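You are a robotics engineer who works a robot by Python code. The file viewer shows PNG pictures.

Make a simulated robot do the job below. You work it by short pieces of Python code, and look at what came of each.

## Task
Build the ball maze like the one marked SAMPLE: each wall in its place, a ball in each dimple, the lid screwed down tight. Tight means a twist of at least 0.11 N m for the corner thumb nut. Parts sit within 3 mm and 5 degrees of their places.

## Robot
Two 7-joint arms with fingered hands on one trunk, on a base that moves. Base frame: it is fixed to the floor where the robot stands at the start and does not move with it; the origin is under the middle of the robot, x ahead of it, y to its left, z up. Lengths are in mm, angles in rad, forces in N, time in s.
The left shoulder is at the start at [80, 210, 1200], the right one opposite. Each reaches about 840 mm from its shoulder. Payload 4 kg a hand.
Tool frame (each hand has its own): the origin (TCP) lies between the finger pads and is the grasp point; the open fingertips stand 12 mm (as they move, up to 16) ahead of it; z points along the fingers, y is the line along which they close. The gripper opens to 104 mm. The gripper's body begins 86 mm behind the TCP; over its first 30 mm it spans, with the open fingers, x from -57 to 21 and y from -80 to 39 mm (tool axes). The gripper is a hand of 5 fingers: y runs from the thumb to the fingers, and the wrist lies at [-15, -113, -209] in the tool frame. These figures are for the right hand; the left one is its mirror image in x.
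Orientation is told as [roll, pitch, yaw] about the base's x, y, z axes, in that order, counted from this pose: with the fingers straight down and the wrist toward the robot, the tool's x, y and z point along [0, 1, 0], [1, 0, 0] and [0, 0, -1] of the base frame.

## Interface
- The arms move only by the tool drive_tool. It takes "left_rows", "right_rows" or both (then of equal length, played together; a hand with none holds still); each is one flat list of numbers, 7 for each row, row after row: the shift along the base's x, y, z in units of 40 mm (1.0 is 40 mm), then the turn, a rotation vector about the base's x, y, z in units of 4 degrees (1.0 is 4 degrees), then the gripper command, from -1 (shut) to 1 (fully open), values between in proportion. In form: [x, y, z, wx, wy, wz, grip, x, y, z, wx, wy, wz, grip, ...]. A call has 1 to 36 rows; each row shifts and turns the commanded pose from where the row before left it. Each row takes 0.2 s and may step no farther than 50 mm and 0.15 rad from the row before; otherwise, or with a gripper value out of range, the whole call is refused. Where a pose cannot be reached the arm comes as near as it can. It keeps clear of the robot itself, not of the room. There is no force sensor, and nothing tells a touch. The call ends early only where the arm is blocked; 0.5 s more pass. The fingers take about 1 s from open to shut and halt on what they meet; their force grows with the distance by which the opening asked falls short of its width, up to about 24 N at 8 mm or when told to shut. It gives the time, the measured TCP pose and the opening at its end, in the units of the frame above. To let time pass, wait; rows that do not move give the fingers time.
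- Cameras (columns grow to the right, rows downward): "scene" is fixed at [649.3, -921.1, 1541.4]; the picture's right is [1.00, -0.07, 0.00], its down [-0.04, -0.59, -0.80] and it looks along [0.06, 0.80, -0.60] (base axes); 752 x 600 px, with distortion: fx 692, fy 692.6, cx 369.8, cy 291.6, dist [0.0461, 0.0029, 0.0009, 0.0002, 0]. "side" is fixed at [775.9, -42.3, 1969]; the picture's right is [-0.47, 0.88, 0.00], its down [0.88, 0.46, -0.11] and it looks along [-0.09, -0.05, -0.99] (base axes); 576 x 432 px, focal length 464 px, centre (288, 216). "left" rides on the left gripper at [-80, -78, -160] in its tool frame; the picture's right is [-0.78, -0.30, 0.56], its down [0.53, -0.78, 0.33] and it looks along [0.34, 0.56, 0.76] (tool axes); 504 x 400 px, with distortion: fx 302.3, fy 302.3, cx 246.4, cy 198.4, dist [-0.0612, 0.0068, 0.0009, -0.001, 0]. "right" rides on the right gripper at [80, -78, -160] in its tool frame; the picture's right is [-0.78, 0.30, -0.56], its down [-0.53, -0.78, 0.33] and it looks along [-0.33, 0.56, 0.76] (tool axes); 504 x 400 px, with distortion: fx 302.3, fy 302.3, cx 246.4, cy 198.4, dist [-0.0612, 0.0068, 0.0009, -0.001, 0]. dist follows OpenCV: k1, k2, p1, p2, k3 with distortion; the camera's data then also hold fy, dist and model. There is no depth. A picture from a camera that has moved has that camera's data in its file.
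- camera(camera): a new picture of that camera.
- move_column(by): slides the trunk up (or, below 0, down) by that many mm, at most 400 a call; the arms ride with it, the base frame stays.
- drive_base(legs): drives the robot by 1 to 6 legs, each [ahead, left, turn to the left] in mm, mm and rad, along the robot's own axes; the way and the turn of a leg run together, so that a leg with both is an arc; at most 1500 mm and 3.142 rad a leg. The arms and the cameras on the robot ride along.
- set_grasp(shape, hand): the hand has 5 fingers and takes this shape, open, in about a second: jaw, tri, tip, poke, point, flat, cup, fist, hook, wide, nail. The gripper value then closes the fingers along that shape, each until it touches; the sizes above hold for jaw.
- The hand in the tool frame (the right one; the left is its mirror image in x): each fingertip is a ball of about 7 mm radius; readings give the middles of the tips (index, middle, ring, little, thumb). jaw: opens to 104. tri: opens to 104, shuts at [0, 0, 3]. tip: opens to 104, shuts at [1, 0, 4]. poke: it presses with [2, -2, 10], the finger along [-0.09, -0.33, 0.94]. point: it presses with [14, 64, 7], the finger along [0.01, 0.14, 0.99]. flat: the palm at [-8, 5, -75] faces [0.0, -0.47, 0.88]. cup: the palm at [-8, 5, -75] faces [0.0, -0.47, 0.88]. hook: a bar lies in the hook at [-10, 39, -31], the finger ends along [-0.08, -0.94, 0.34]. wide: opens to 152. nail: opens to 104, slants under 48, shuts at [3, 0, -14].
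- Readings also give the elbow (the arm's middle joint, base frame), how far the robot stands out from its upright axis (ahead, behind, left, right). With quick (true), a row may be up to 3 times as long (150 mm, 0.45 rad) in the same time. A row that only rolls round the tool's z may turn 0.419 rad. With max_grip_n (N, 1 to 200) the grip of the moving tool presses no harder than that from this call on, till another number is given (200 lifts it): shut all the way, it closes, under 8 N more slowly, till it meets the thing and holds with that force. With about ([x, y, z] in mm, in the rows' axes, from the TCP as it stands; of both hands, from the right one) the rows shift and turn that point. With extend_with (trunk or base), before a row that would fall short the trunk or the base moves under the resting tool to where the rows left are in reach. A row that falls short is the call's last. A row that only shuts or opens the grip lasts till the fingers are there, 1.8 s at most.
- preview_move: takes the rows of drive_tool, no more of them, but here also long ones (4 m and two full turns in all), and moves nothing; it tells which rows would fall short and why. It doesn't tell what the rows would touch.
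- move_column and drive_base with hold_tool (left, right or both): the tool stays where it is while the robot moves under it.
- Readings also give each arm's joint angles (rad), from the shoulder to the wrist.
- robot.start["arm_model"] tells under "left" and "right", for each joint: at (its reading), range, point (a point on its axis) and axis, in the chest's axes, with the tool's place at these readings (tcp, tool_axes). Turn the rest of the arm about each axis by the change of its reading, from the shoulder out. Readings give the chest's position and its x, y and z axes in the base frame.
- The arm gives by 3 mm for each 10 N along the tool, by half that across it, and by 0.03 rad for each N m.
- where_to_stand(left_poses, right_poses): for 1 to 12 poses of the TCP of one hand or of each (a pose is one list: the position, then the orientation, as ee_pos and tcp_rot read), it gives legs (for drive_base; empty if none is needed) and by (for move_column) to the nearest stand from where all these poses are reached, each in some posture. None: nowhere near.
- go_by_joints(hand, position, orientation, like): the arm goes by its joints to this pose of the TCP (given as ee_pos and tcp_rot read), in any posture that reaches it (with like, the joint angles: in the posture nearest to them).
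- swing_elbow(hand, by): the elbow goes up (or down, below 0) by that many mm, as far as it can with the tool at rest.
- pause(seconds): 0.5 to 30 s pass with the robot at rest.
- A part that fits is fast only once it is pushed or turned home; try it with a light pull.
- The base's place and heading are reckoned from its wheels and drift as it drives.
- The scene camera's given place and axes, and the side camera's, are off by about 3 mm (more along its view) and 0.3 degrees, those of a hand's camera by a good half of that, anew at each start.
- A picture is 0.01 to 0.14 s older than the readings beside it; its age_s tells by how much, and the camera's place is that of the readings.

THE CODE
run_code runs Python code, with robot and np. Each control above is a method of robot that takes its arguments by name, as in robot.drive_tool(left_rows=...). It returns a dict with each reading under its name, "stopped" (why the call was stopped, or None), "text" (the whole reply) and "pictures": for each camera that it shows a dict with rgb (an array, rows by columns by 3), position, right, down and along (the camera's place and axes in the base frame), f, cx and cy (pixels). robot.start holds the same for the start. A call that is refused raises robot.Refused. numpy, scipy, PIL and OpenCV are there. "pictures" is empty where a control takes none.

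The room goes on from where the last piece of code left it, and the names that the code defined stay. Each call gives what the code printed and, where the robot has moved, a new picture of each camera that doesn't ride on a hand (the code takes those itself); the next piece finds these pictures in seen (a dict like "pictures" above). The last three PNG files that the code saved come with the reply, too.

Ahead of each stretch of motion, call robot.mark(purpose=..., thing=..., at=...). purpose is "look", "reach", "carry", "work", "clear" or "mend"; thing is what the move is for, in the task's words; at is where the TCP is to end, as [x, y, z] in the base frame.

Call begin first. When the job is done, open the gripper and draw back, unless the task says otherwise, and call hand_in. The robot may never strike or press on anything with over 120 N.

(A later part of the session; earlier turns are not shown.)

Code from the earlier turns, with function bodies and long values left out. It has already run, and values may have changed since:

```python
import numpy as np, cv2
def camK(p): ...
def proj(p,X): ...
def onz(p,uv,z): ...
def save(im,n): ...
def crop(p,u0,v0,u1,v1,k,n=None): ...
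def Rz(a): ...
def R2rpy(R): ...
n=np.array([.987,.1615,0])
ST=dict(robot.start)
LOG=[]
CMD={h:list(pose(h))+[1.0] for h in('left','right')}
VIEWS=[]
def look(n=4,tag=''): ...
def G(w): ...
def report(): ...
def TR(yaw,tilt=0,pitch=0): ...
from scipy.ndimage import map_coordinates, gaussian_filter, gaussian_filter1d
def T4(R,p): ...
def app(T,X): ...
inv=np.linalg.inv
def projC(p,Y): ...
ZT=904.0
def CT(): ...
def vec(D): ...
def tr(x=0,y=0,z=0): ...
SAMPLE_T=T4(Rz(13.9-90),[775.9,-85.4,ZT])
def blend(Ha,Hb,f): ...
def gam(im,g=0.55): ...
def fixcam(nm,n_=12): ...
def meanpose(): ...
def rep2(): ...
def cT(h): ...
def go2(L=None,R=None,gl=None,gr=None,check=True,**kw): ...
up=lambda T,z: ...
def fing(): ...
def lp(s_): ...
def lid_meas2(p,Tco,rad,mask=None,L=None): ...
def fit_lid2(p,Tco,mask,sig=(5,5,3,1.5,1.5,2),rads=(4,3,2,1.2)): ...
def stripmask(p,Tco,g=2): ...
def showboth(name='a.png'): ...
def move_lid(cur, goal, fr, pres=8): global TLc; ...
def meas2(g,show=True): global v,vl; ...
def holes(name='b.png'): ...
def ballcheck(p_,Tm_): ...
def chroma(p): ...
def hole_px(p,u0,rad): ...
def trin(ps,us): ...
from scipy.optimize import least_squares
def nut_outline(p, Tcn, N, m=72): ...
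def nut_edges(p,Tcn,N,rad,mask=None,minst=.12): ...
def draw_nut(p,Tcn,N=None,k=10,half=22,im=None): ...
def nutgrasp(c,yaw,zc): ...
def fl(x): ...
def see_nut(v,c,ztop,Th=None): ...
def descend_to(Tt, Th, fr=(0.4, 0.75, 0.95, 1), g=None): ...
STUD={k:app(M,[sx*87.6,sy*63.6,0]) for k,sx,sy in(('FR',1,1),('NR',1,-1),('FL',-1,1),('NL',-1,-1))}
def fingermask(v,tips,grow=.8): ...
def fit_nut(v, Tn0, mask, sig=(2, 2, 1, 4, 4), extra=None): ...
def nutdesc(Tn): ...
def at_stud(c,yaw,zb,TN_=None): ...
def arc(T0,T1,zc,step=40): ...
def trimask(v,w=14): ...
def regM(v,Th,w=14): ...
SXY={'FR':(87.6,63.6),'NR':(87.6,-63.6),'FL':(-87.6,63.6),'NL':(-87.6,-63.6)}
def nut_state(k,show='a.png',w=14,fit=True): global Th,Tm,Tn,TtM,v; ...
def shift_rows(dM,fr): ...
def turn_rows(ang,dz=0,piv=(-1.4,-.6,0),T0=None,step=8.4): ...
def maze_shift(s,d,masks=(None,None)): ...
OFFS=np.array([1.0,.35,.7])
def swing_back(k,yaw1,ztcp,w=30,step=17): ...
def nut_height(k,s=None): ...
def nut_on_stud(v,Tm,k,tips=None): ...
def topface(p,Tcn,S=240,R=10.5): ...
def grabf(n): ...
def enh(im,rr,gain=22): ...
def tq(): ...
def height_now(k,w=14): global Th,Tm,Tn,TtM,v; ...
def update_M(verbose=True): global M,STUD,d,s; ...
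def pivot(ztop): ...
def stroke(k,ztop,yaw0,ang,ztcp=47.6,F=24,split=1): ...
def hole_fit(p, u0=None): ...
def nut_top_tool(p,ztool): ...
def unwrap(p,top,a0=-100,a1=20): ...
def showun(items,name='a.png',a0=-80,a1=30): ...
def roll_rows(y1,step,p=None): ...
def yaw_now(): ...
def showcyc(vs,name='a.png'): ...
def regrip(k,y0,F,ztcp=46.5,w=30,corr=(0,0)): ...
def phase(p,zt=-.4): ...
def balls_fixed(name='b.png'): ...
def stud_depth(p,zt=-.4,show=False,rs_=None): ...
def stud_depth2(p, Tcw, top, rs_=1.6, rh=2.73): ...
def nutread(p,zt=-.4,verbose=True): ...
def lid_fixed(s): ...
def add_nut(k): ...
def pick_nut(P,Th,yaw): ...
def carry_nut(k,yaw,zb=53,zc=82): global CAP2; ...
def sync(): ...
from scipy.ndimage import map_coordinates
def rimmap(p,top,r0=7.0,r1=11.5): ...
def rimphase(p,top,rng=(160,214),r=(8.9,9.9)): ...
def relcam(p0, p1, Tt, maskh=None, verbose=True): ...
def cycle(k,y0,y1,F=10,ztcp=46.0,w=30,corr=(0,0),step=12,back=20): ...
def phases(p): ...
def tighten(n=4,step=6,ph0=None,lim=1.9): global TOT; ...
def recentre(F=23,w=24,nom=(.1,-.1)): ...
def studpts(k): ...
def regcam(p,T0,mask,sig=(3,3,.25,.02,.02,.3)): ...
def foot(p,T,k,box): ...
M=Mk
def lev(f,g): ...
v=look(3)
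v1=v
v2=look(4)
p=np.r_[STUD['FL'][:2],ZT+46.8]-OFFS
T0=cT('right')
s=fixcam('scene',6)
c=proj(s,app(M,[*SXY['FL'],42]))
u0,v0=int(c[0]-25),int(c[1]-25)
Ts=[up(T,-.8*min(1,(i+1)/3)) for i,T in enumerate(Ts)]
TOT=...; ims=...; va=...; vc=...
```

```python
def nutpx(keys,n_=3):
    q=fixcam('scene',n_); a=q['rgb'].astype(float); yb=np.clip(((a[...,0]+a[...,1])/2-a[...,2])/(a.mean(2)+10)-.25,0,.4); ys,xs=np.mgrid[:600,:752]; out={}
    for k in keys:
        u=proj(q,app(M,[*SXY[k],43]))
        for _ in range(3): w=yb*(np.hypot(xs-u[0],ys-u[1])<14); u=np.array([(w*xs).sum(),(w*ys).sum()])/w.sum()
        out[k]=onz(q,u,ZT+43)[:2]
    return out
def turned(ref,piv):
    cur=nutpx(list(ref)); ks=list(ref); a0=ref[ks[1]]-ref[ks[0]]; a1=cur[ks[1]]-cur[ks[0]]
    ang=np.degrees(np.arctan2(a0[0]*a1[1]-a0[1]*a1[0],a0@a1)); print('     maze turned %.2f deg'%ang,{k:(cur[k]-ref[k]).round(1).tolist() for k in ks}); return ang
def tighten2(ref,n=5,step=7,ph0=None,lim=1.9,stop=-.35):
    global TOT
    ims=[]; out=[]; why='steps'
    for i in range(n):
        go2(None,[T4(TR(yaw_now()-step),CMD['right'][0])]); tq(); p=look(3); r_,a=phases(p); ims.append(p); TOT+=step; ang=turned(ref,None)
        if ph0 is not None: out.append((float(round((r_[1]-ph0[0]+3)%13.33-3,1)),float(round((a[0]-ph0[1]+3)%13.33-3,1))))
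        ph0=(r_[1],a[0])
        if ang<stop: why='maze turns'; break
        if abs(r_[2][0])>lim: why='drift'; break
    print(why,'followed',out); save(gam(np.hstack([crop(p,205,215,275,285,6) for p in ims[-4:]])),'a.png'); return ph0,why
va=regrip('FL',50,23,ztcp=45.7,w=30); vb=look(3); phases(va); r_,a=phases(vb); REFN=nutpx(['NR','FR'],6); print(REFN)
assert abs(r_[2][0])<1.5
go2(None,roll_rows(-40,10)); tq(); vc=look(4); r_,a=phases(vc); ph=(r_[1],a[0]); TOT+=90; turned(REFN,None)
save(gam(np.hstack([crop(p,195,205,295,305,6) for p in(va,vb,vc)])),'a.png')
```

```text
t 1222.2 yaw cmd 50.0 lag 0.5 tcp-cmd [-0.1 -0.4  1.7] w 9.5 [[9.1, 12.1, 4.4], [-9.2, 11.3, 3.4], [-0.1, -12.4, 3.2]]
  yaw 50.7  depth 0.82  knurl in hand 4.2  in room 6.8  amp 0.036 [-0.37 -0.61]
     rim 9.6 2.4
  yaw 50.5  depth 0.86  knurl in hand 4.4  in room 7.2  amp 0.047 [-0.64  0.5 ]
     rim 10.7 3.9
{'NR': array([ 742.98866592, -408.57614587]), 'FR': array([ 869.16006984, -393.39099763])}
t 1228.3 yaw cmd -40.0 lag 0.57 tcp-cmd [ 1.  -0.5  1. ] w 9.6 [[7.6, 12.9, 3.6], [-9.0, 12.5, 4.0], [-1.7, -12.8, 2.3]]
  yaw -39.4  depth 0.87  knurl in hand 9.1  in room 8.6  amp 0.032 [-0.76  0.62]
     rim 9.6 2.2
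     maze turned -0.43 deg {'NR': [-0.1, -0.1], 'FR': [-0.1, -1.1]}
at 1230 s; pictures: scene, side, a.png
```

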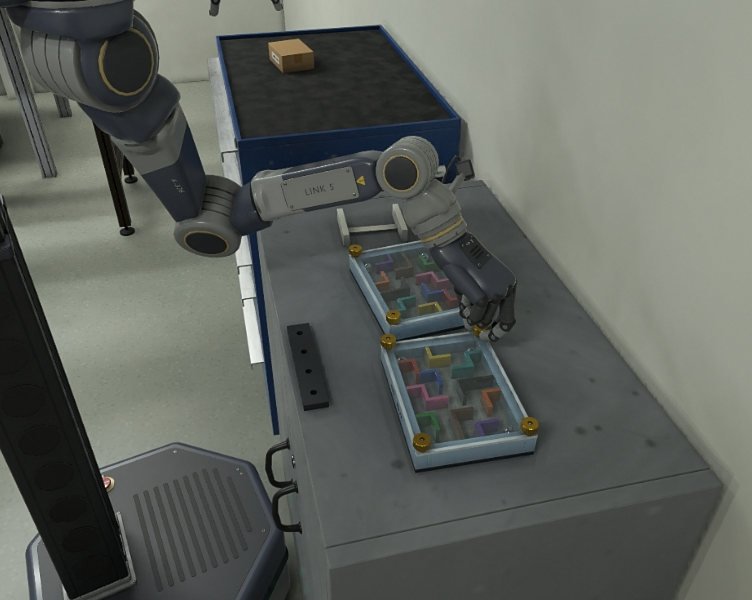

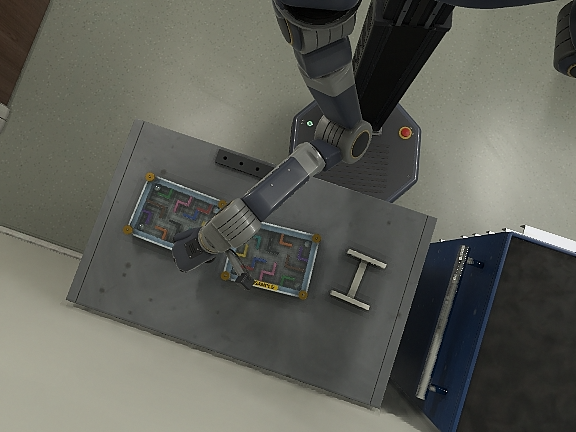

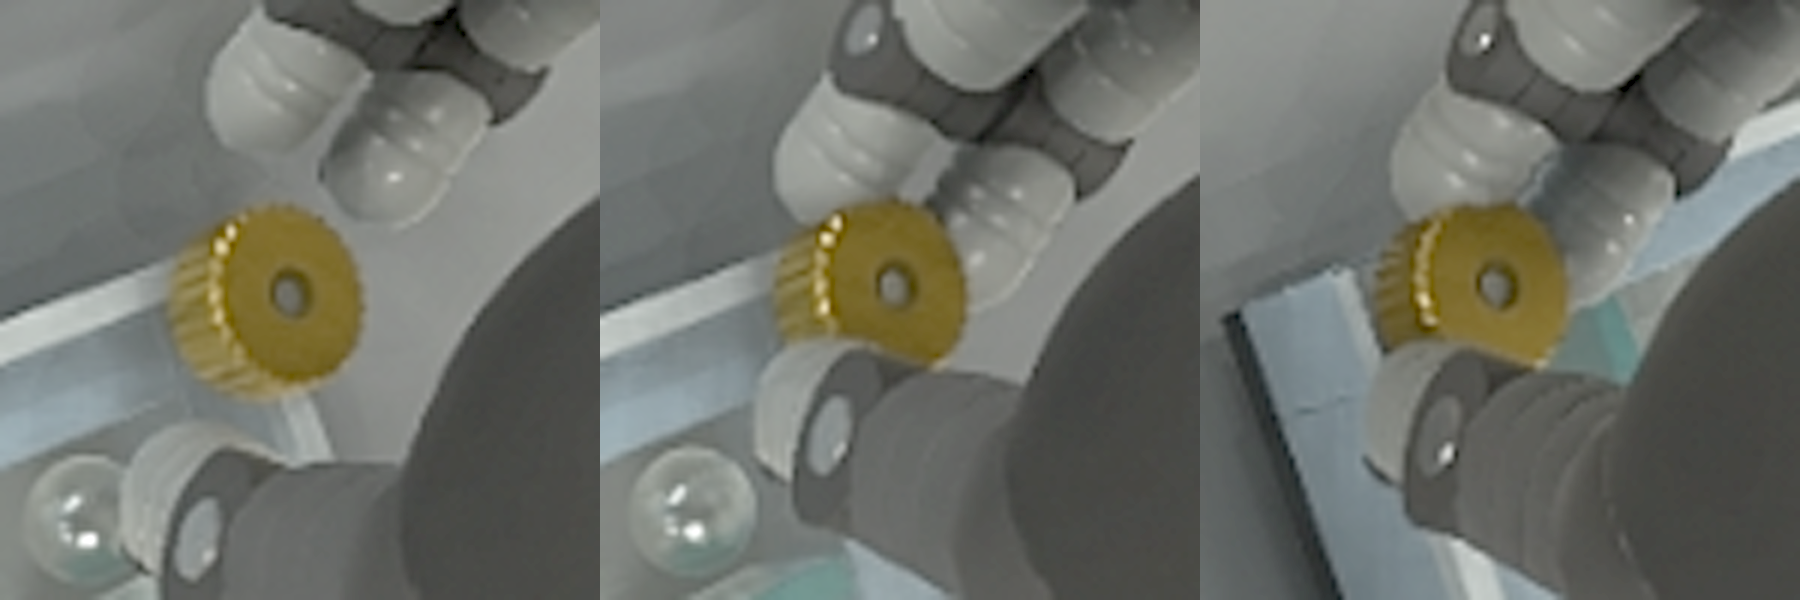

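```python
def turned(ref,piv):
    cur=nutpx(list(ref)); num=den=0
    for k in ref:
        r=ref[k]-STUD[PIV][:2]; e=cur[k]-ref[k]; num+=r[0]*e[1]-r[1]*e[0]; den+=r@r
    ang=np.degrees(num/den); print('     maze turned %.2f deg'%ang,{k:(cur[k]-ref[k]).round(1).tolist() for k in ref}); return ang
PIV='FL'; REFN=nutpx(['NR','FR'],6)
ph,why=tighten2(REFN,6,7,ph)
```

```text
t 1234.3 yaw cmd -47.0 lag 0.46 tcp-cmd [ 1.  -0.6  1. ] w 9.6 [[7.6, 12.9, 3.6], [-9.0, 12.5, 4.0], [-1.7, -12.8, 2.3]]
  yaw -46.6  depth 0.78  knurl in hand 8.7  in room 2.0  amp 0.009 [-0.77  0.58]
     rim 2.3 3.4
     maze turned -0.04 deg {'NR': [-0.3, -0.6], 'FR': [-0.3, -0.3]}
t 1237.2 yaw cmd -54.0 lag 0.49 tcp-cmd [-0.2 -1.2  0.9] w 9.6 [[7.6, 12.9, 3.6], [-9.0, 12.5, 4.0], [-1.7, -12.8, 2.3]]
  yaw -53.5  depth 0.72  knurl in hand 7.6  in room 7.8  amp 0.025 [-0.69  0.58]
     rim 9.8 4.0
     maze turned -0.08 deg {'NR': [-0.5, -1.0], 'FR': [-0.6, -0.9]}
t 1239.9 yaw cmd -61.0 lag 0.62 tcp-cmd [ 0.5 -1.2  1. ] w 9.8 [[7.6, 12.9, 3.6], [-8.1, 12.3, 4.3], [-1.7, -12.8, 2.3]]
  yaw -60.4  depth 0.65  knurl in hand 7.0  in room 0.7  amp 0.041 [-0.46  0.42]
     rim 1.9 3.6
     maze turned -0.09 deg {'NR': [-0.6, -1.0], 'FR': [-0.6, -0.8]}
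t 1242.7 yaw cmd -68.0 lag 0.73 tcp-cmd [ 0.1 -1.6  0.9] w 9.9 [[7.0, 11.9, 3.9], [-8.1, 12.3, 4.3], [-1.7, -12.8, 2.3]]
  yaw -67.3  depth 0.57  knurl in hand 7.1  in room 7.7  amp 0.038 [-0.37  0.51]
     rim 7.0 3.6
     maze turned -0.09 deg {'NR': [-0.6, -1.0], 'FR': [-0.6, -0.9]}
t 1245.7 yaw cmd -75.0 lag 0.63 tcp-cmd [-0.5 -1.4  1.9] w 8.3 [[9.6, 12.9, 4.4], [-9.9, 10.8, 2.4], [-1.7, -12.8, 2.3]]
  yaw -74.4  depth 0.67  knurl in hand 1.9  in room 9.6  amp 0.060 [1.35 0.96]
     rim 8.8 4.6
     maze turned -0.10 deg {'NR': [-0.5, -0.9], 'FR': [-0.6, -1.1]}
t 1248.3 yaw cmd -82.0 lag 0.62 tcp-cmd [-0.3 -1.2  2.2] w 10.3 [[9.1, 12.9, 3.7], [-9.0, 10.5, 2.4], [-0.8, -13.0, 2.7]]
  yaw -81.4  depth 0.83  knurl in hand 2.7  in room 4.2  amp 0.077 [0.98 0.73]
     rim 4.4 16.8
     maze turned -0.10 deg {'NR': [-0.6, -0.9], 'FR': [-0.6, -1.1]}
steps followed [(6.8, 6.0), (5.8, 7.5), (6.3, 5.4), (7.0, 5.1), (1.9, 1.8), (7.9, 8.9)]
at 1250 s; pictures: scene, side, a.png
```

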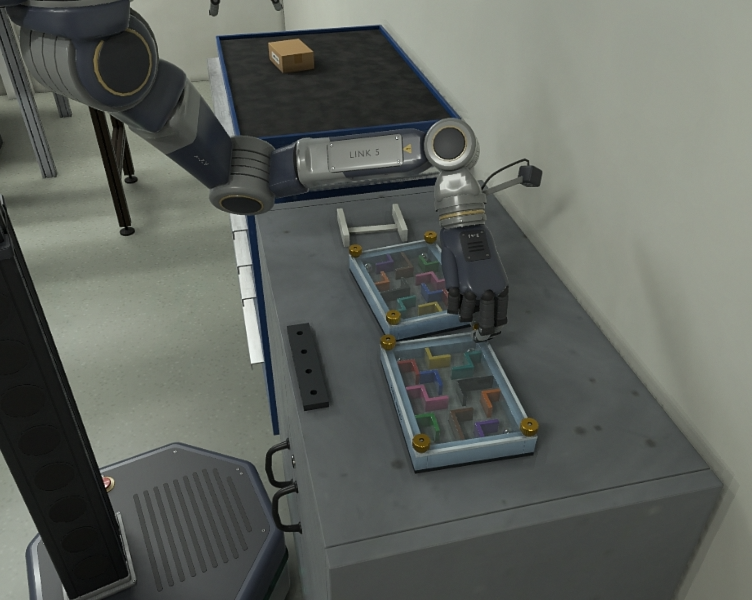

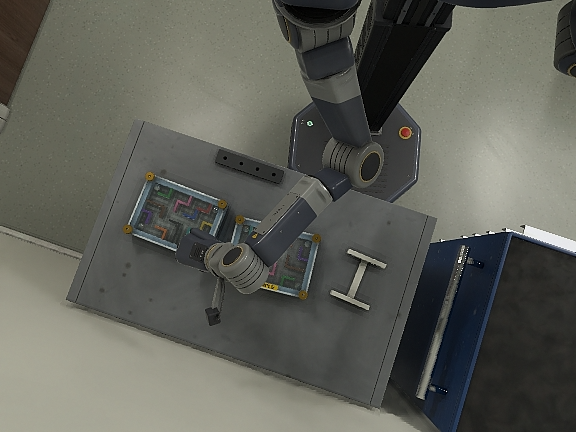

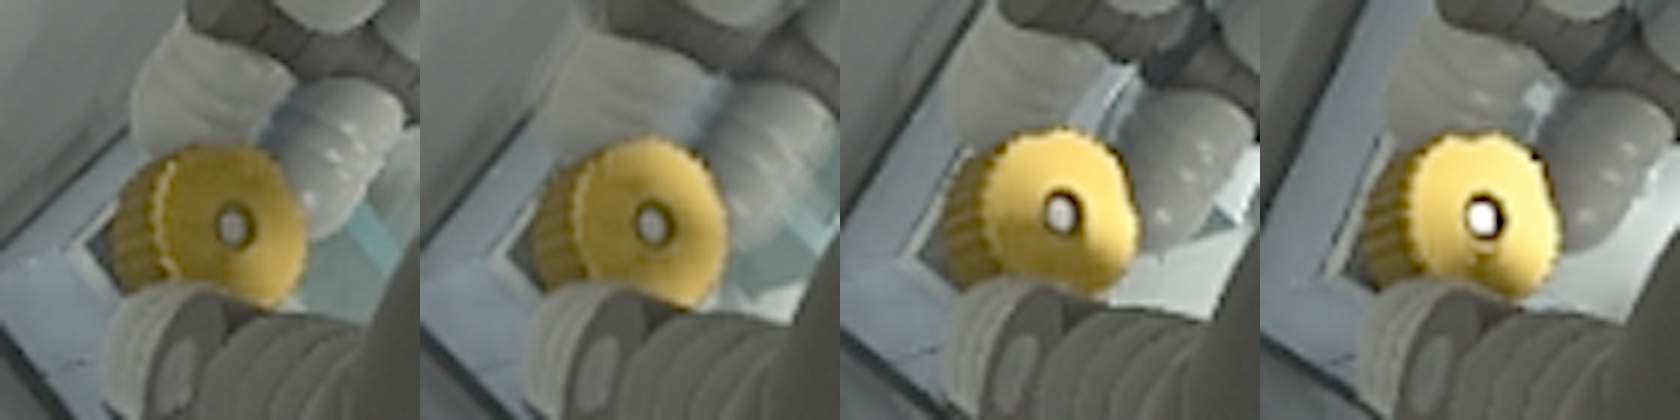

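```python
ph,why=tighten2(REFN,2,7,ph)
pL=VIEWS[-1]; Th=meanpose()
go2(None,[cT('right')],None,[G(30)],check=False); tq(); pU=look(4); phases(pU)
x=relcam2(pL,pU,Th); x=relcam(pL,pU,Th)
save(gam(cv2.resize(np.hstack([pL['rgb'],pU['rgb']]).astype(np.uint8),None,fx=1.9,fy=1.9,interpolation=cv2.INTER_CUBIC)),'b.png')
```

```text
t 1253.3 yaw cmd -89.0 lag 0.31 tcp-cmd [-0.2 -1.2  1. ] w 9.5 [[9.4, 12.4, 3.2], [-9.0, 10.5, 2.4], [-1.7, -12.6, 3.5]]
  yaw -88.8  depth 0.72  knurl in hand 12.0  in room 7.4  amp 0.057 [1.37 1.14]
     rim 6.7 20.1
     maze turned -0.09 deg {'NR': [-0.6, -0.9], 'FR': [-0.5, -1.2]}
t 1256.1 yaw cmd -96.0 lag 0.77 tcp-cmd [-1.9 -1.5  1.2] w 9.7 [[7.7, 14.0, 4.7], [-9.0, 10.5, 2.4], [-1.7, -12.6, 3.5]]
  yaw -95.3  depth 0.86  knurl in hand 5.8  in room 7.7  amp 0.077 [1.77 0.58]
     rim 7.9 11.7
     maze turned -0.09 deg {'NR': [-0.5, -0.9], 'FR': [-0.6, -1.0]}
steps followed [(3.3, 2.3), (0.3, 1.2)]
t 1260.0 yaw cmd -96.0 lag 0.83 tcp-cmd [-0.8 -0.8  1.4] w 29.6 [[10.1, 21.9, 4.4], [-9.1, 22.3, 5.0], [-0.6, -22.7, 2.8]]
  yaw -95.2  depth 0.79  knurl in hand 6.0  in room 7.8  amp 0.045 [0.93 1.09]
     rim 5.4 9.4
move mm [ 0.85  0.35 -0.3 ] turn deg [ 0.044 -0.035  0.064] n 72930 far 28919 -> torque -0.037
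move mm [ 0.84  0.37 -0.3 ] turn deg [ 0.036 -0.043  0.06 ] n 72930 far 28919 -> torque -0.035
at 1261 s; pictures: scene, side, a.png, b.png
```

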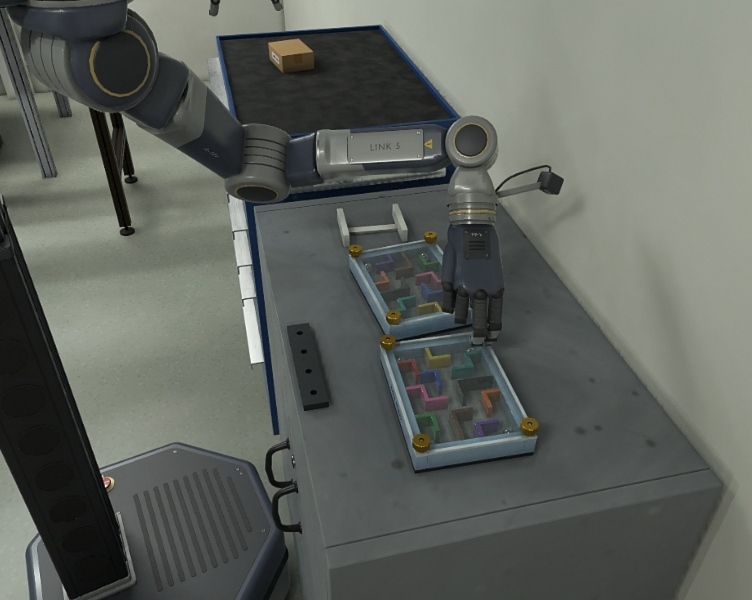

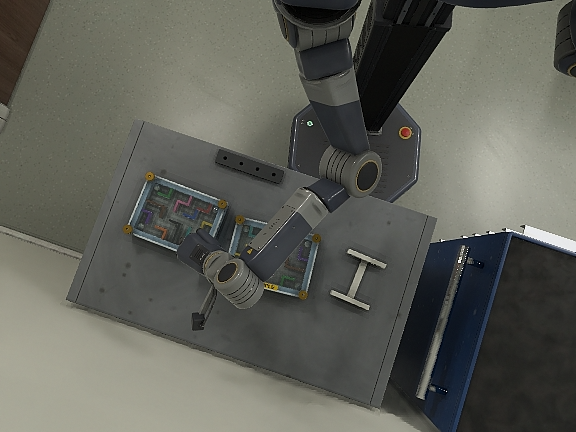

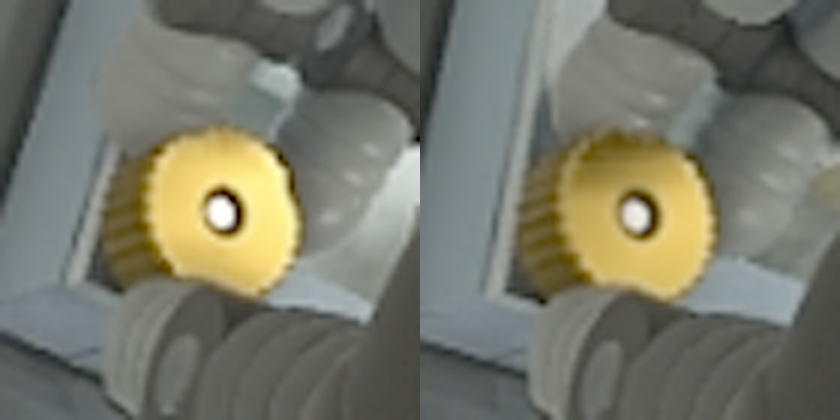

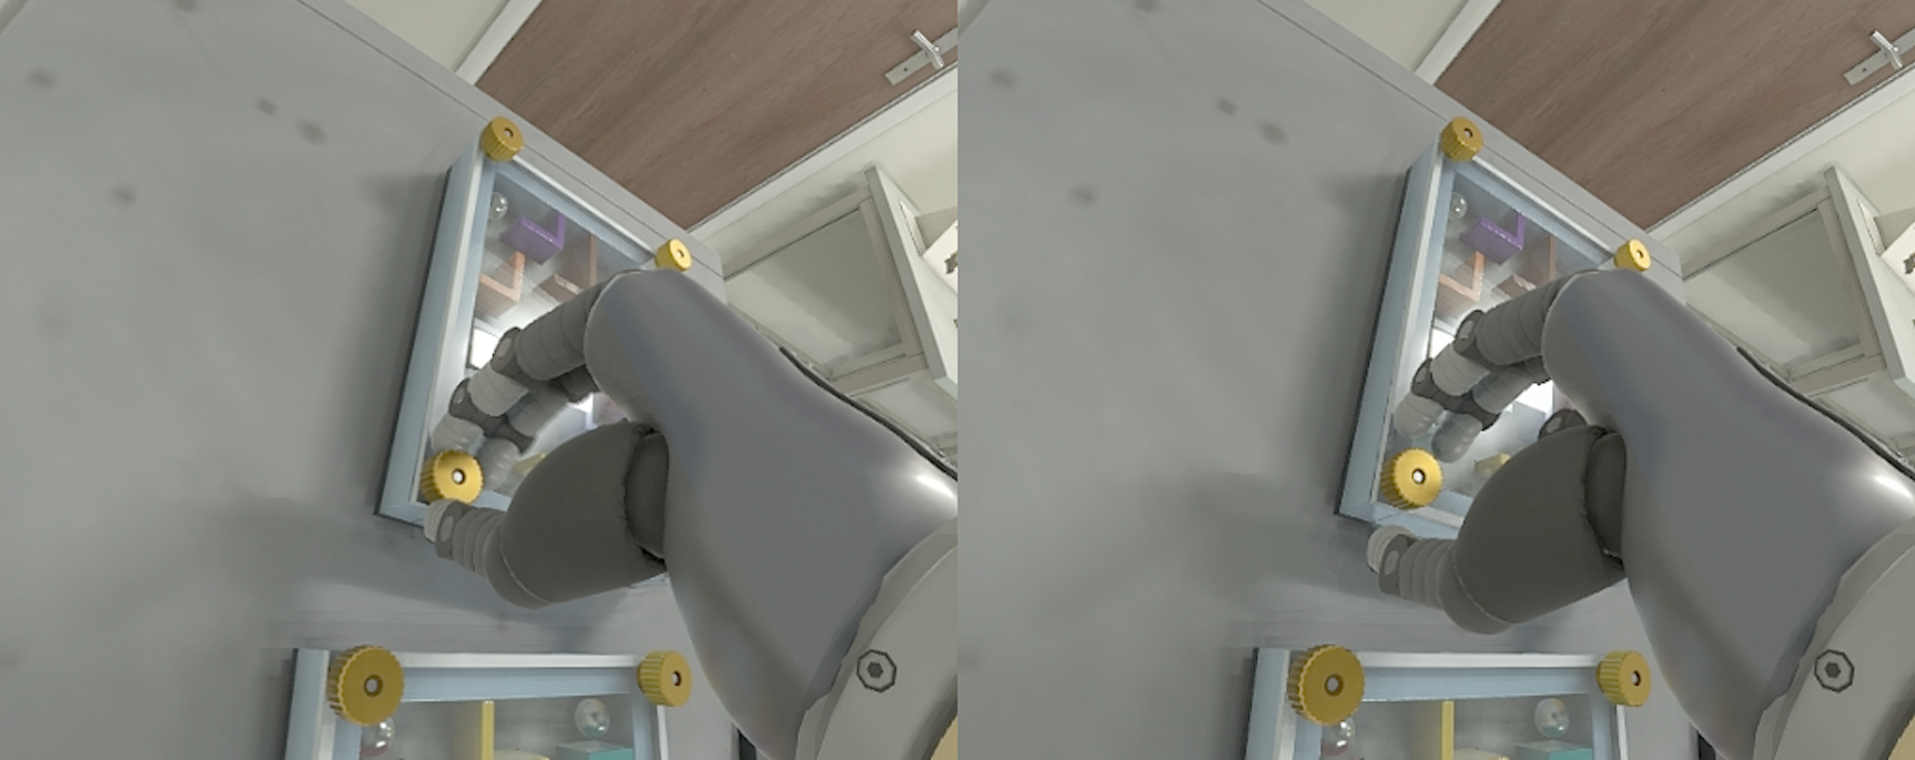

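```python
HANDM=np.zeros((400,504),np.uint8); cv2.fillPoly(HANDM,[np.array([[200,230],[235,170],[300,125],[365,122],[420,165],[504,235],[504,400],[365,400],[335,325],[270,338],[195,310]])],1)
def relstep(p0,p1,dyaw,nomaze=True):
    Tt=T4(p0['R'],p0['tcp']); x=np.array([0,0,0,0,0,dyaw],float)+1e-3
    for sg in(2.0,1.0):
        g=[gaussian_filter(np.log(p['rgb'].astype(float).mean(2)+8),sg) for p in(p0,p1)]; g=[a-gaussian_filter(a,5*sg) for a in g]
        ys,xs=np.mgrid[6:394,6:498]; gy,gx=np.gradient(g[0]); keep=(np.hypot(gx,gy)[ys,xs]>.005/sg)&~HANDM[ys,xs].astype(bool)&((xs+ys)%2==0); u=np.stack([xs[keep],ys[keep]],1).astype(float)
        Tc=Tt@CT(); r=np.c_[cv2.undistortPoints(u.reshape(-1,1,2),*camK(p0)).reshape(-1,2),np.ones(len(u))]@Tc[:3,:3].T; o=Tc[:3,3]
        dz=np.minimum(r[:,2],-1e-3); X=o+r*((ZT+20-o[2])/dz)[:,None]; Xm=app(inv(M),X); Xs=app(inv(SAMPLE_T),X)
        box=((abs(Xm[:,0])<122)&(abs(Xm[:,1])<98))|((abs(Xs[:,0])<122)&(abs(Xs[:,1])<98))
        t2=(ZT-o[2])/dz; X2=o+r*t2[:,None]; ont=(X2@n<1000)&(X2@n>600)&(X2[:,:2]@np.array([-n[1],n[0]])>-625)
        tw=np.where(r@n>1e-3,(1000-o@n)/np.maximum(r@n,1e-3),1e9)
        t=np.where(ont,t2,np.minimum(np.minimum(-o[2]/dz,tw),2200)); X=o+r*t[:,None]; I0=g[0][ys,xs][keep]
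        def W(x,X):
            T=Tt.copy(); T[:3,:3]=cv2.Rodrigues(np.radians(x[3:]))[0]@Tt[:3,:3]; T[:3,3]+=x[:3]; return projC(p0,app(inv(T@CT()),X))
        w=W(x,X); ok=~box&(w[:,0]>6)&(w[:,0]<497)&(w[:,1]>6)&(w[:,1]<393); ok&=~HANDM[np.clip(w[:,1],0,399).astype(int),np.clip(w[:,0],0,503).astype(int)].astype(bool); X=X[ok]; I0=I0[ok]
        f=lambda x:(lambda w:map_coordinates(g[1],[w[:,1],w[:,0]],order=1,mode='nearest')-I0)(W(x,X))
        x=least_squares(f,x,loss='soft_l1',f_scale=.01,x_scale=[1,1,1,.3,.3,.3]).x
    return x,len(X)
seqv=VIEWS[-10:-1]; ys_=[-40,-47,-54,-61,-68,-75,-82,-89,-96]
print([round(np.degrees(R2rpy(p['R']))[2],1) for p in seqv]); cum=0
for a,b_,y0,y1 in zip(seqv[:-1],seqv[1:],ys_[:-1],ys_[1:]):
    x,nn=relstep(a,b_,y1-y0); cum+=x[5]-(y1-y0); print(y0,y1,x.round(2),nn,'lag sum %.2f'%cum)
```

```text
[np.float64(-39.4), np.float64(-46.6), np.float64(-53.5), np.float64(-60.4), np.float64(-67.3), np.float64(-74.4), np.float64(-81.4), np.float64(-88.8), np.float64(-95.3)]
-40 -47 [-0.98 -0.31 -0.5  -0.13 -0.3  -6.91] 6240 lag sum 0.09
-47 -54 [-2.13 -1.47 -1.12  0.   -0.58 -6.79] 7540 lag sum 0.30
-54 -61 [-1.37 -1.15  0.45 -0.05  0.25 -6.44] 8336 lag sum 0.86
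-61 -68 [-0.81 -0.75  0.68  0.41  0.2  -6.51] 9575 lag sum 1.35
-68 -75 [-0.96 -1.35  0.52 -0.18  0.26 -6.9 ] 10926 lag sum 1.45
-75 -82 [ 0.23 -1.15 -0.31 -0.11  0.09 -6.71] 12158 lag sum 1.75
-82 -89 [-0.79 -0.36 -1.53  0.09 -0.16 -7.12] 12139 lag sum 1.63
-89 -96 [-0.86 -0.59 -0.51 -0.27  0.04 -6.4 ] 12481 lag sum 2.23
at 1261 s; pictures: none, as the robot has not moved
```

```python
def grip_centred(F=23,nom=(-.3,.2)):
    p=look(3); r_,a=phases(p); t=r_[2]
    T=cT('right').copy(); T[:3,3]+=T[:3,:3]@np.array([t[0]-nom[0],t[1]-nom[1],0])
    go2(None,[T],None,[-1],check=False,max_grip_n=F); tq(); p=look(3); r_,a=phases(p); return (r_[1],a[0]),r_[2]
def release_measure(w=30):
    pL=look(3); Th=meanpose()
    go2(None,[cT('right')],None,[G(w)],check=False); tq(); pU=look(4); phases(pU); return relcam2(pL,pU,Th)
p=CMD['right'][0].copy(); go2(None,roll_rows(-60,18,p))
ph,t=grip_centred(); REFN=nutpx(['NR','FR'],4)
ph,why=tighten2(REFN,2,5,ph)
```

```text
yaw -59.2  depth 0.59  knurl in hand 2.3  in room 8.2  amp 0.008 [-0.22  1.29]
     rim 1.2 3.6
t 1265.7 yaw cmd -60.0 lag 0.56 tcp-cmd [-0.5 -1.2  0.3] w 19.1 [[9.1, 15.7, 3.6], [-9.0, 15.6, 4.0], [-0.1, -16.3, 2.7]]
  yaw -59.4  depth 0.37  knurl in hand 3.0  in room 9.1  amp 0.029 [0.04 0.04]
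     rim 0.7 1.6
t 1268.4 yaw cmd -65.0 lag 0.81 tcp-cmd [-0.7 -1.6  0.9] w 6.3 [[9.7, 9.8, 4.2], [-9.4, 9.3, 3.2], [-0.5, -10.3, 1.7]]
  yaw -64.2  depth 0.77  knurl in hand 2.7  in room 0.3  amp 0.042 [0.52 1.93]
     rim 13.1 2.3
     maze turned -0.31 deg {'NR': [-1.0, 0.7], 'FR': [-0.6, -2.6]}
t 1270.6 yaw cmd -70.0 lag 0.93 tcp-cmd [1.5 3.9 3.3] w 0.2 [[8.0, 0.2, 0.1], [-9.9, -6.6, -2.5], [1.2, 8.1, -3.7]]
Traceback (most recent call last):
  File "code393", line 11, in <module>
    ph,why=tighten2(REFN,2,5,ph)
           ~~~~~~~~^^^^^^^^^^^^^
  File "code389", line 16, in tighten2
    go2(None,[T4(TR(yaw_now()-step),CMD['right'][0])]); tq(); p=look(3); r_,a=phases(p); ims.append(p); TOT+=step; ang=turned(ref,None)
                                                                              ~~~~~~^^^
  File "code370", line 3, in phases
    r_=nutread(p); a=rimphase(p,r_[2]); print('     rim',float(a[0]),float(a[1])); return r_,a
  File "code332", line 3, in nutread
    top=nut_top_tool(p,zt); r_=stud_depth2(p,inv(CT())@FLIP,app(FLIP,top)); uh=r_[0][:2]
                                                                               ~~^^^
TypeError: 'NoneType' object is not subscriptable
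at 1271 s; pictures: scene, side
```

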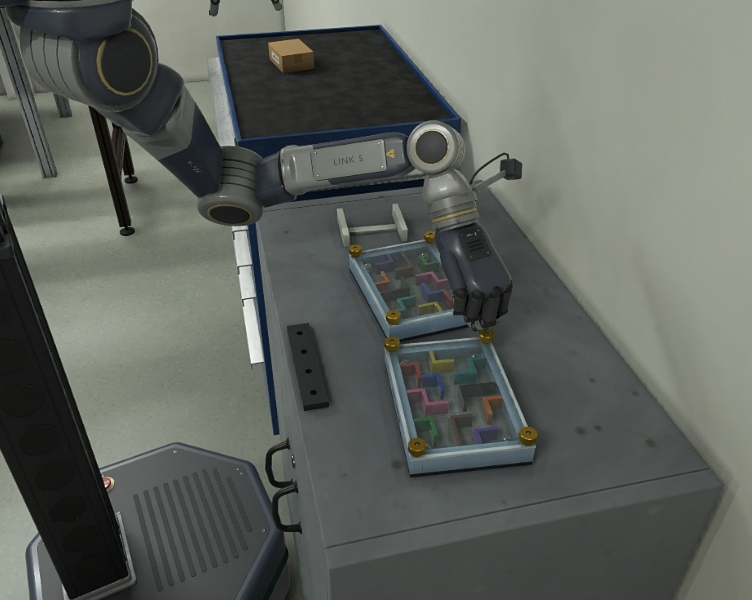

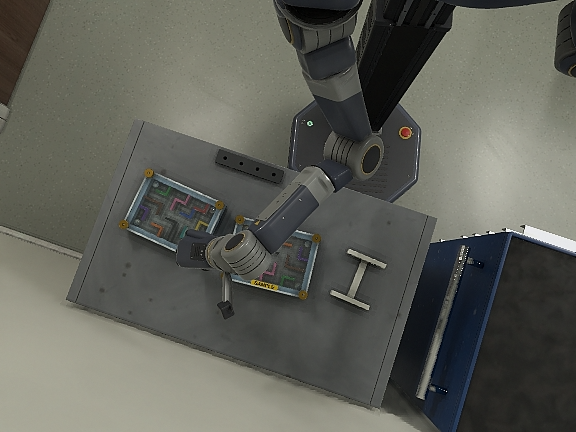

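```python
v=look(4); report(); print(ST['right_fingertips'])
c=STUD['FL']; M=tr(c[0]+5,c[1]-9,0)@T4(Rz(-5),[0,0,0])@tr(-c[0],-c[1],0)@M
cur=nutpx(['NR','FR','NL'],5); print(cur)
A_=np.array([SXY[k] for k in cur]); B_=np.array([cur[k] for k in cur]); a0=A_-A_.mean(0); b0=B_-B_.mean(0); th=np.arctan2((a0[:,0]*b0[:,1]-a0[:,1]*b0[:,0]).sum(),(a0*b0).sum())
R_=Rz(np.degrees(th)); M=T4(R_,np.r_[B_.mean(0)-R_[:2,:2]@A_.mean(0),ZT]); print(vec(M).round(2))
update_M(); update_M(); sync(); print(vec(M).round(2),{k:STUD[k][:2].round(1) for k in STUD})
balls_fixed('b.png')
c=proj(s,app(M,[*SXY['FL'],42])); u0,v0=int(c[0]-40),int(c[1]-40)
save(gam(np.hstack([crop(v,150,170,310,330,5),crop(s,u0,v0,u0+80,v0+80,10)])),'a.png')
```

```text
t 1270.6 tcp [ 850.6 -214.8  949.6] [  0.57  -0.17 -69.04] | cam [ 850.3 -217.1  948.4] [  0.49  -0.3  -69.13] | cmd [ 849.  -219.8  945.6] [  0.   0. -70.] 
  w 0.2 tips [8.0, 0.2, 0.1] [1.2, 8.1, -3.7] elbow [516.4, -31.8, 1068.9] q [-0.503, 0.681, 1.089, 1.506, -1.122, -1.412, 0.925] chest z 1309.2
[[8.0, 0.2, 0.1], [-9.9, -6.6, -2.5], [-24.5, -6.1, -65.0], [-36.1, -4.8, -71.4], [1.2, 8.1, -3.7]]
{'NR': array([ 736.58458311, -415.1975197 ]), 'FR': array([ 863.44541929, -408.87873806]), 'NL': array([ 727.15075615, -240.87639306])}
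[ 795.35 -324.7   900.64    0.      0.    -86.96]
maze shift [-0.61 -0.25  0.04] [0.08 0.06 0.07] 0.19
maze shift [ 0.47 -0.13 -0.19] [0.08 0.06 0.07] 0.19
[ 795.13 -323.97  900.64    0.      0.    -86.81] {'FR': array([ 863.5, -407.9]), 'NR': array([ 736.5, -415. ]), 'FL': array([ 853.8, -233. ]), 'NL': array([ 726.8, -240. ])}
at 1282 s; pictures: b.png, a.png
```

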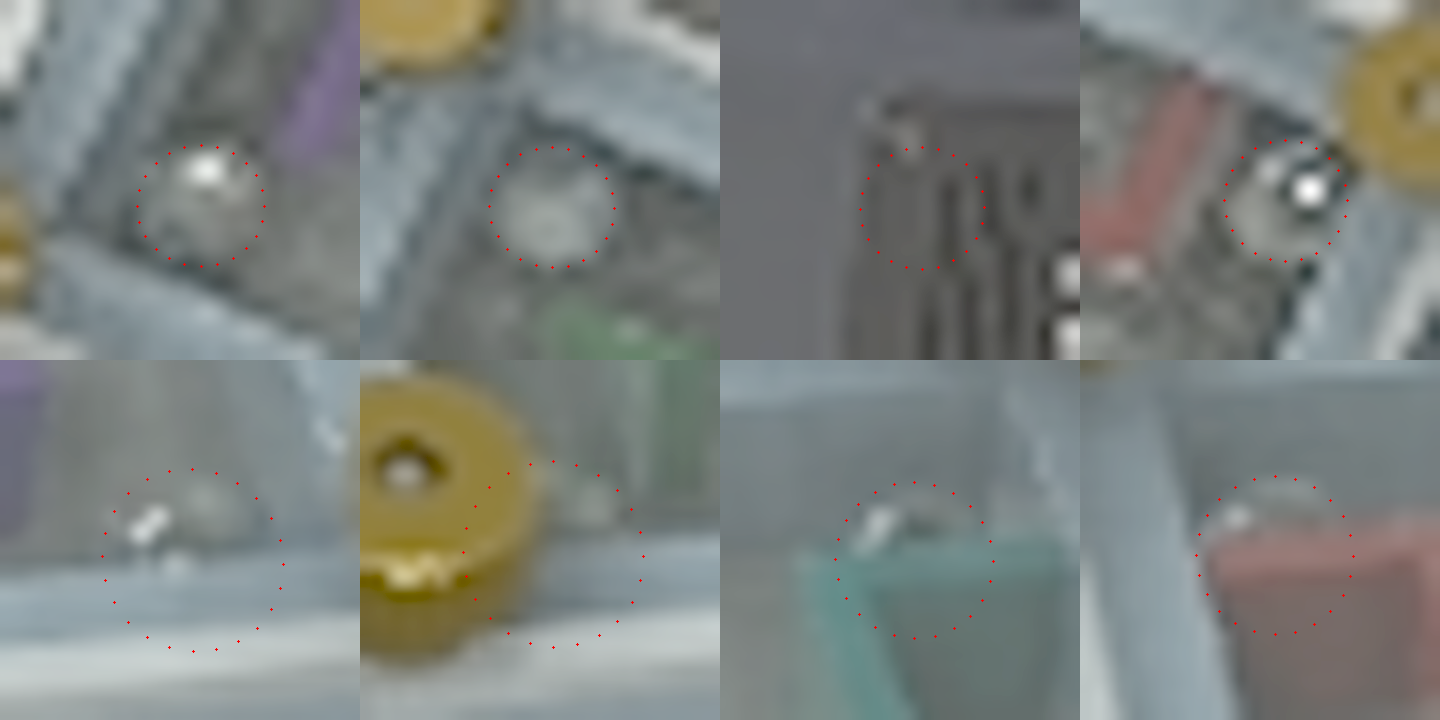

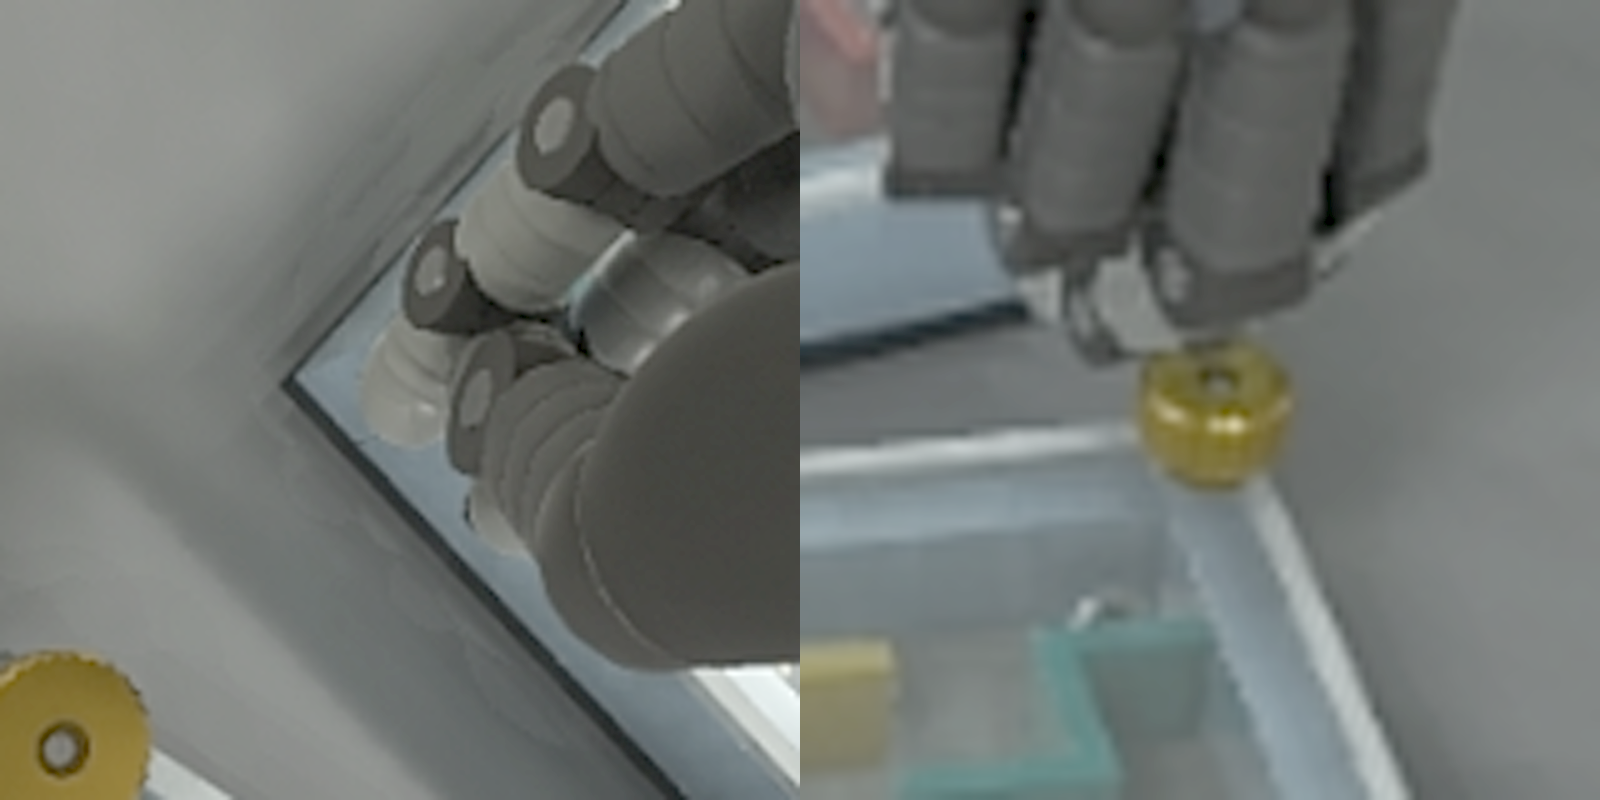

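```python
M_now=M.copy()
M=T4(Rz(-83.1),[795.2,-314.2,ZT])
for i,p in enumerate(VIEWS[-32:]): print(i-32,round(np.degrees(R2rpy(p['R']))[2],1),p['tcp'],p['w'])
```

```text
-32 70.1 [ 847.9 -218.1  960.6] 14.0
-31 70.1 [ 849.  -218.2  955.6] 12.8
-30 70.4 [ 846.8 -216.7  949.9] 13.8
-29 -99.3 [ 850.  -219.8  948.8] 12.8
-28 -99.5 [ 848.5 -221.1  947.5] 31.8
-27 70.4 [ 849.  -220.4  947.6] 31.8
-26 -100.0 [ 849.6 -218.6  947.8] 13.2
-25 70.5 [ 849.3 -220.6  946.6] 29.0
-24 -99.5 [ 848.2 -218.8  946.8] 10.9
-23 70.7 [ 848.1 -219.4  947.6] 29.4
-22 -99.7 [ 848.9 -217.7  948.4] 12.5
-21 70.6 [ 848.  -219.6  948. ] 29.1
-20 -99.2 [ 848.7 -218.7  947.2] 7.9
-19 70.5 [ 847.7 -221.   947.8] 30.6
-18 -99.4 [ 847.7 -219.2  947.6] 13.6
-17 50.7 [ 848.3 -218.2  946.8] 28.4
-16 50.5 [ 847.5 -218.9  947. ] 9.5
-15 -39.4 [ 849.3 -218.6  946.7] 9.6
-14 -46.6 [ 848.8 -218.9  946.7] 9.6
-13 -53.5 [ 848.1 -219.8  946.8] 9.6
-12 -60.4 [ 848.  -220.1  946.7] 9.8
-11 -67.3 [ 848.  -220.   946.7] 9.9
-10 -74.4 [ 847.8 -219.1  947.7] 8.3
-9 -81.4 [ 847.8 -219.4  947.6] 10.3
-8 -88.8 [ 847.6 -218.5  946.3] 9.5
-7 -95.3 [ 846.  -219.8  947. ] 9.7
-6 -95.2 [ 847.5 -218.2  947.2] 29.6
-5 -59.2 [ 847.9 -218.7  947. ] 30.1
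-4 -59.4 [ 848.4 -221.2  946.5] 19.1
-3 -64.2 [ 848.7 -221.2  946.2] 6.3
-2 -69.0 [ 850.6 -214.8  949.6] 0.2
-1 -69.0 [ 850.6 -214.8  949.6] 0.2
at 1282 s; pictures: none, as the robot has not moved
```

```python
V=VIEWS
for a,b_,dy,lab in((-5,-12,-1,'free -60 -> loaded -61'),(-5,-4,0,'free -60 -> gripped -60'),(-26,-24,0,'10N ends'),(-24,-22,0,'10N ends'),(-22,-20,0,'10N ends'),(-20,-18,0,'10N ends'),(-25,-23,0,'70s'),(-23,-21,0,'70s'),(-21,-19,0,'70s'),(-6,-18,-4,'free -96 -> 10N end -100'),(-5,-3,-5,'free -60 -> loaded -65'),(-11,-3,3,'loaded -68 -> loaded -65')):
    x,nn=relstep(V[a],V[b_],dy); print(lab,x.round(2),nn,'extra lag %.2f'%(x[5]-dy))
M=M_now.copy()
```

```text
free -60 -> loaded -61 [ 0.21 -0.2   0.83 -0.17 -0.07 -0.99] 10587 extra lag 0.01
free -60 -> gripped -60 [ 0.37 -0.71  0.52 -0.   -0.   -0.11] 10725 extra lag -0.11
10N ends [-0.15 -0.28 -0.09  0.11  0.11  0.31] 16178 extra lag 0.31
10N ends [ 0.38  0.86 -0.09  0.15 -0.15  0.02] 15887 extra lag 0.02
10N ends [-1.11 -0.71  0.01 -0.03  0.17  0.25] 16060 extra lag 0.25
10N ends [ 0.24 -1.08 -0.11 -0.03  0.25  0.04] 16105 extra lag 0.04
70s [0.05 0.39 0.04 0.05 0.02 0.07] 2575 extra lag 0.07
70s [ 0.16  0.04  0.31 -0.2   0.03 -0.1 ] 2527 extra lag -0.10
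70s [-0.99  1.62 -0.02 -0.07 -0.04 -0.29] 2543 extra lag -0.29
free -96 -> 10N end -100 [-0.15 -0.48  0.8   0.03  0.24 -3.98] 13933 extra lag 0.02
free -60 -> loaded -65 [ 0.03 -1.6   0.41 -0.07  0.11 -4.57] 9741 extra lag 0.43
loaded -68 -> loaded -65 [ 0.85 -1.22 -1.42 -0.29 -0.05  2.91] 11403 extra lag -0.09
at 1282 s; pictures: none, as the robot has not moved
```

```python
save(gam(np.vstack([np.hstack([crop(V[i],195,200,295,300,5) for i in idx]) for idx in((-16,-13,-11),(-5,-4,-3))])),'a.png')
for e in LOG[-8:]: print(str(e)[:300])
```

```text
{'stopped': None, 'time': 1248.3, 'left_ee_pos': [528.9, 401.2, 1199.3], 'left_tcp_rot': [-0.003, 0.003, 0.258], 'left_grip_width': 96.4, 'left_shape': 'tip', 'left_fingertips': [[0.0, 57.0, 2.8], [8.0, -4.4, -47.0], [24.9, -7.6, -55.3], [35.7, -8.2, -62.0], [0.0, -60.3, 0.7]], 'left_joint angles': 
{'stopped': None, 'time': 1253.3, 'left_ee_pos': [528.9, 401.1, 1199.4], 'left_tcp_rot': [-0.003, 0.003, 0.258], 'left_grip_width': 96.4, 'left_shape': 'tip', 'left_fingertips': [[0.0, 57.0, 2.8], [8.0, -4.4, -47.0], [24.9, -7.6, -55.3], [35.7, -8.2, -62.0], [0.0, -60.3, 0.7]], 'left_joint angles': 
{'stopped': None, 'time': 1256.1, 'left_ee_pos': [528.8, 401.0, 1199.4], 'left_tcp_rot': [-0.003, 0.003, 0.258], 'left_grip_width': 96.4, 'left_shape': 'tip', 'left_fingertips': [[0.0, 57.0, 2.8], [8.0, -4.4, -47.0], [24.9, -7.6, -55.3], [35.7, -8.2, -62.0], [0.0, -60.3, 0.7]], 'left_joint angles': 
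{'stopped': None, 'time': 1260.0, 'left_ee_pos': [528.9, 401.1, 1199.4], 'left_tcp_rot': [-0.003, 0.003, 0.258], 'left_grip_width': 96.4, 'left_shape': 'tip', 'left_fingertips': [[0.0, 57.0, 2.8], [8.0, -4.4, -47.0], [24.9, -7.6, -55.3], [35.7, -8.2, -62.0], [0.0, -60.3, 0.7]], 'left_joint angles': 
{'stopped': None, 'time': 1263.8, 'left_ee_pos': [529.1, 401.0, 1199.5], 'left_tcp_rot': [-0.001, 0.003, 0.258], 'left_grip_width': 96.4, 'left_shape': 'tip', 'left_fingertips': [[0.0, 57.0, 2.8], [8.0, -4.4, -47.0], [24.1, -7.5, -55.3], [35.7, -8.2, -62.0], [0.0, -60.3, 0.7]], 'left_joint angles': 
{'stopped': None, 'time': 1265.7, 'left_ee_pos': [528.9, 401.1, 1199.4], 'left_tcp_rot': [-0.003, 0.003, 0.258], 'left_grip_width': 96.4, 'left_shape': 'tip', 'left_fingertips': [[0.0, 57.0, 2.8], [8.0, -4.4, -47.0], [24.1, -7.5, -55.3], [35.7, -8.2, -62.0], [0.0, -60.3, 0.7]], 'left_joint angles': 
{'stopped': None, 'time': 1268.4, 'left_ee_pos': [529.2, 401.5, 1199.2], 'left_tcp_rot': [-0.003, 0.003, 0.258], 'left_grip_width': 96.4, 'left_shape': 'tip', 'left_fingertips': [[0.0, 57.0, 2.8], [8.0, -4.4, -47.0], [24.1, -7.5, -55.3], [35.7, -8.2, -62.0], [0.0, -60.3, 0.7]], 'left_joint angles': 
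{'stopped': None, 'time': 1270.6, 'left_ee_pos': [528.2, 402.0, 1199.0], 'left_tcp_rot': [-0.003, 0.003, 0.258], 'left_grip_width': 96.4, 'left_shape': 'tip', 'left_fingertips': [[0.0, 57.0, 2.8], [8.0, -4.4, -47.0], [24.1, -7.5, -55.3], [35.7, -8.2, -62.0], [0.0, -60.3, 0.7]], 'left_joint angles':
at 1282 s; pictures: a.png
```

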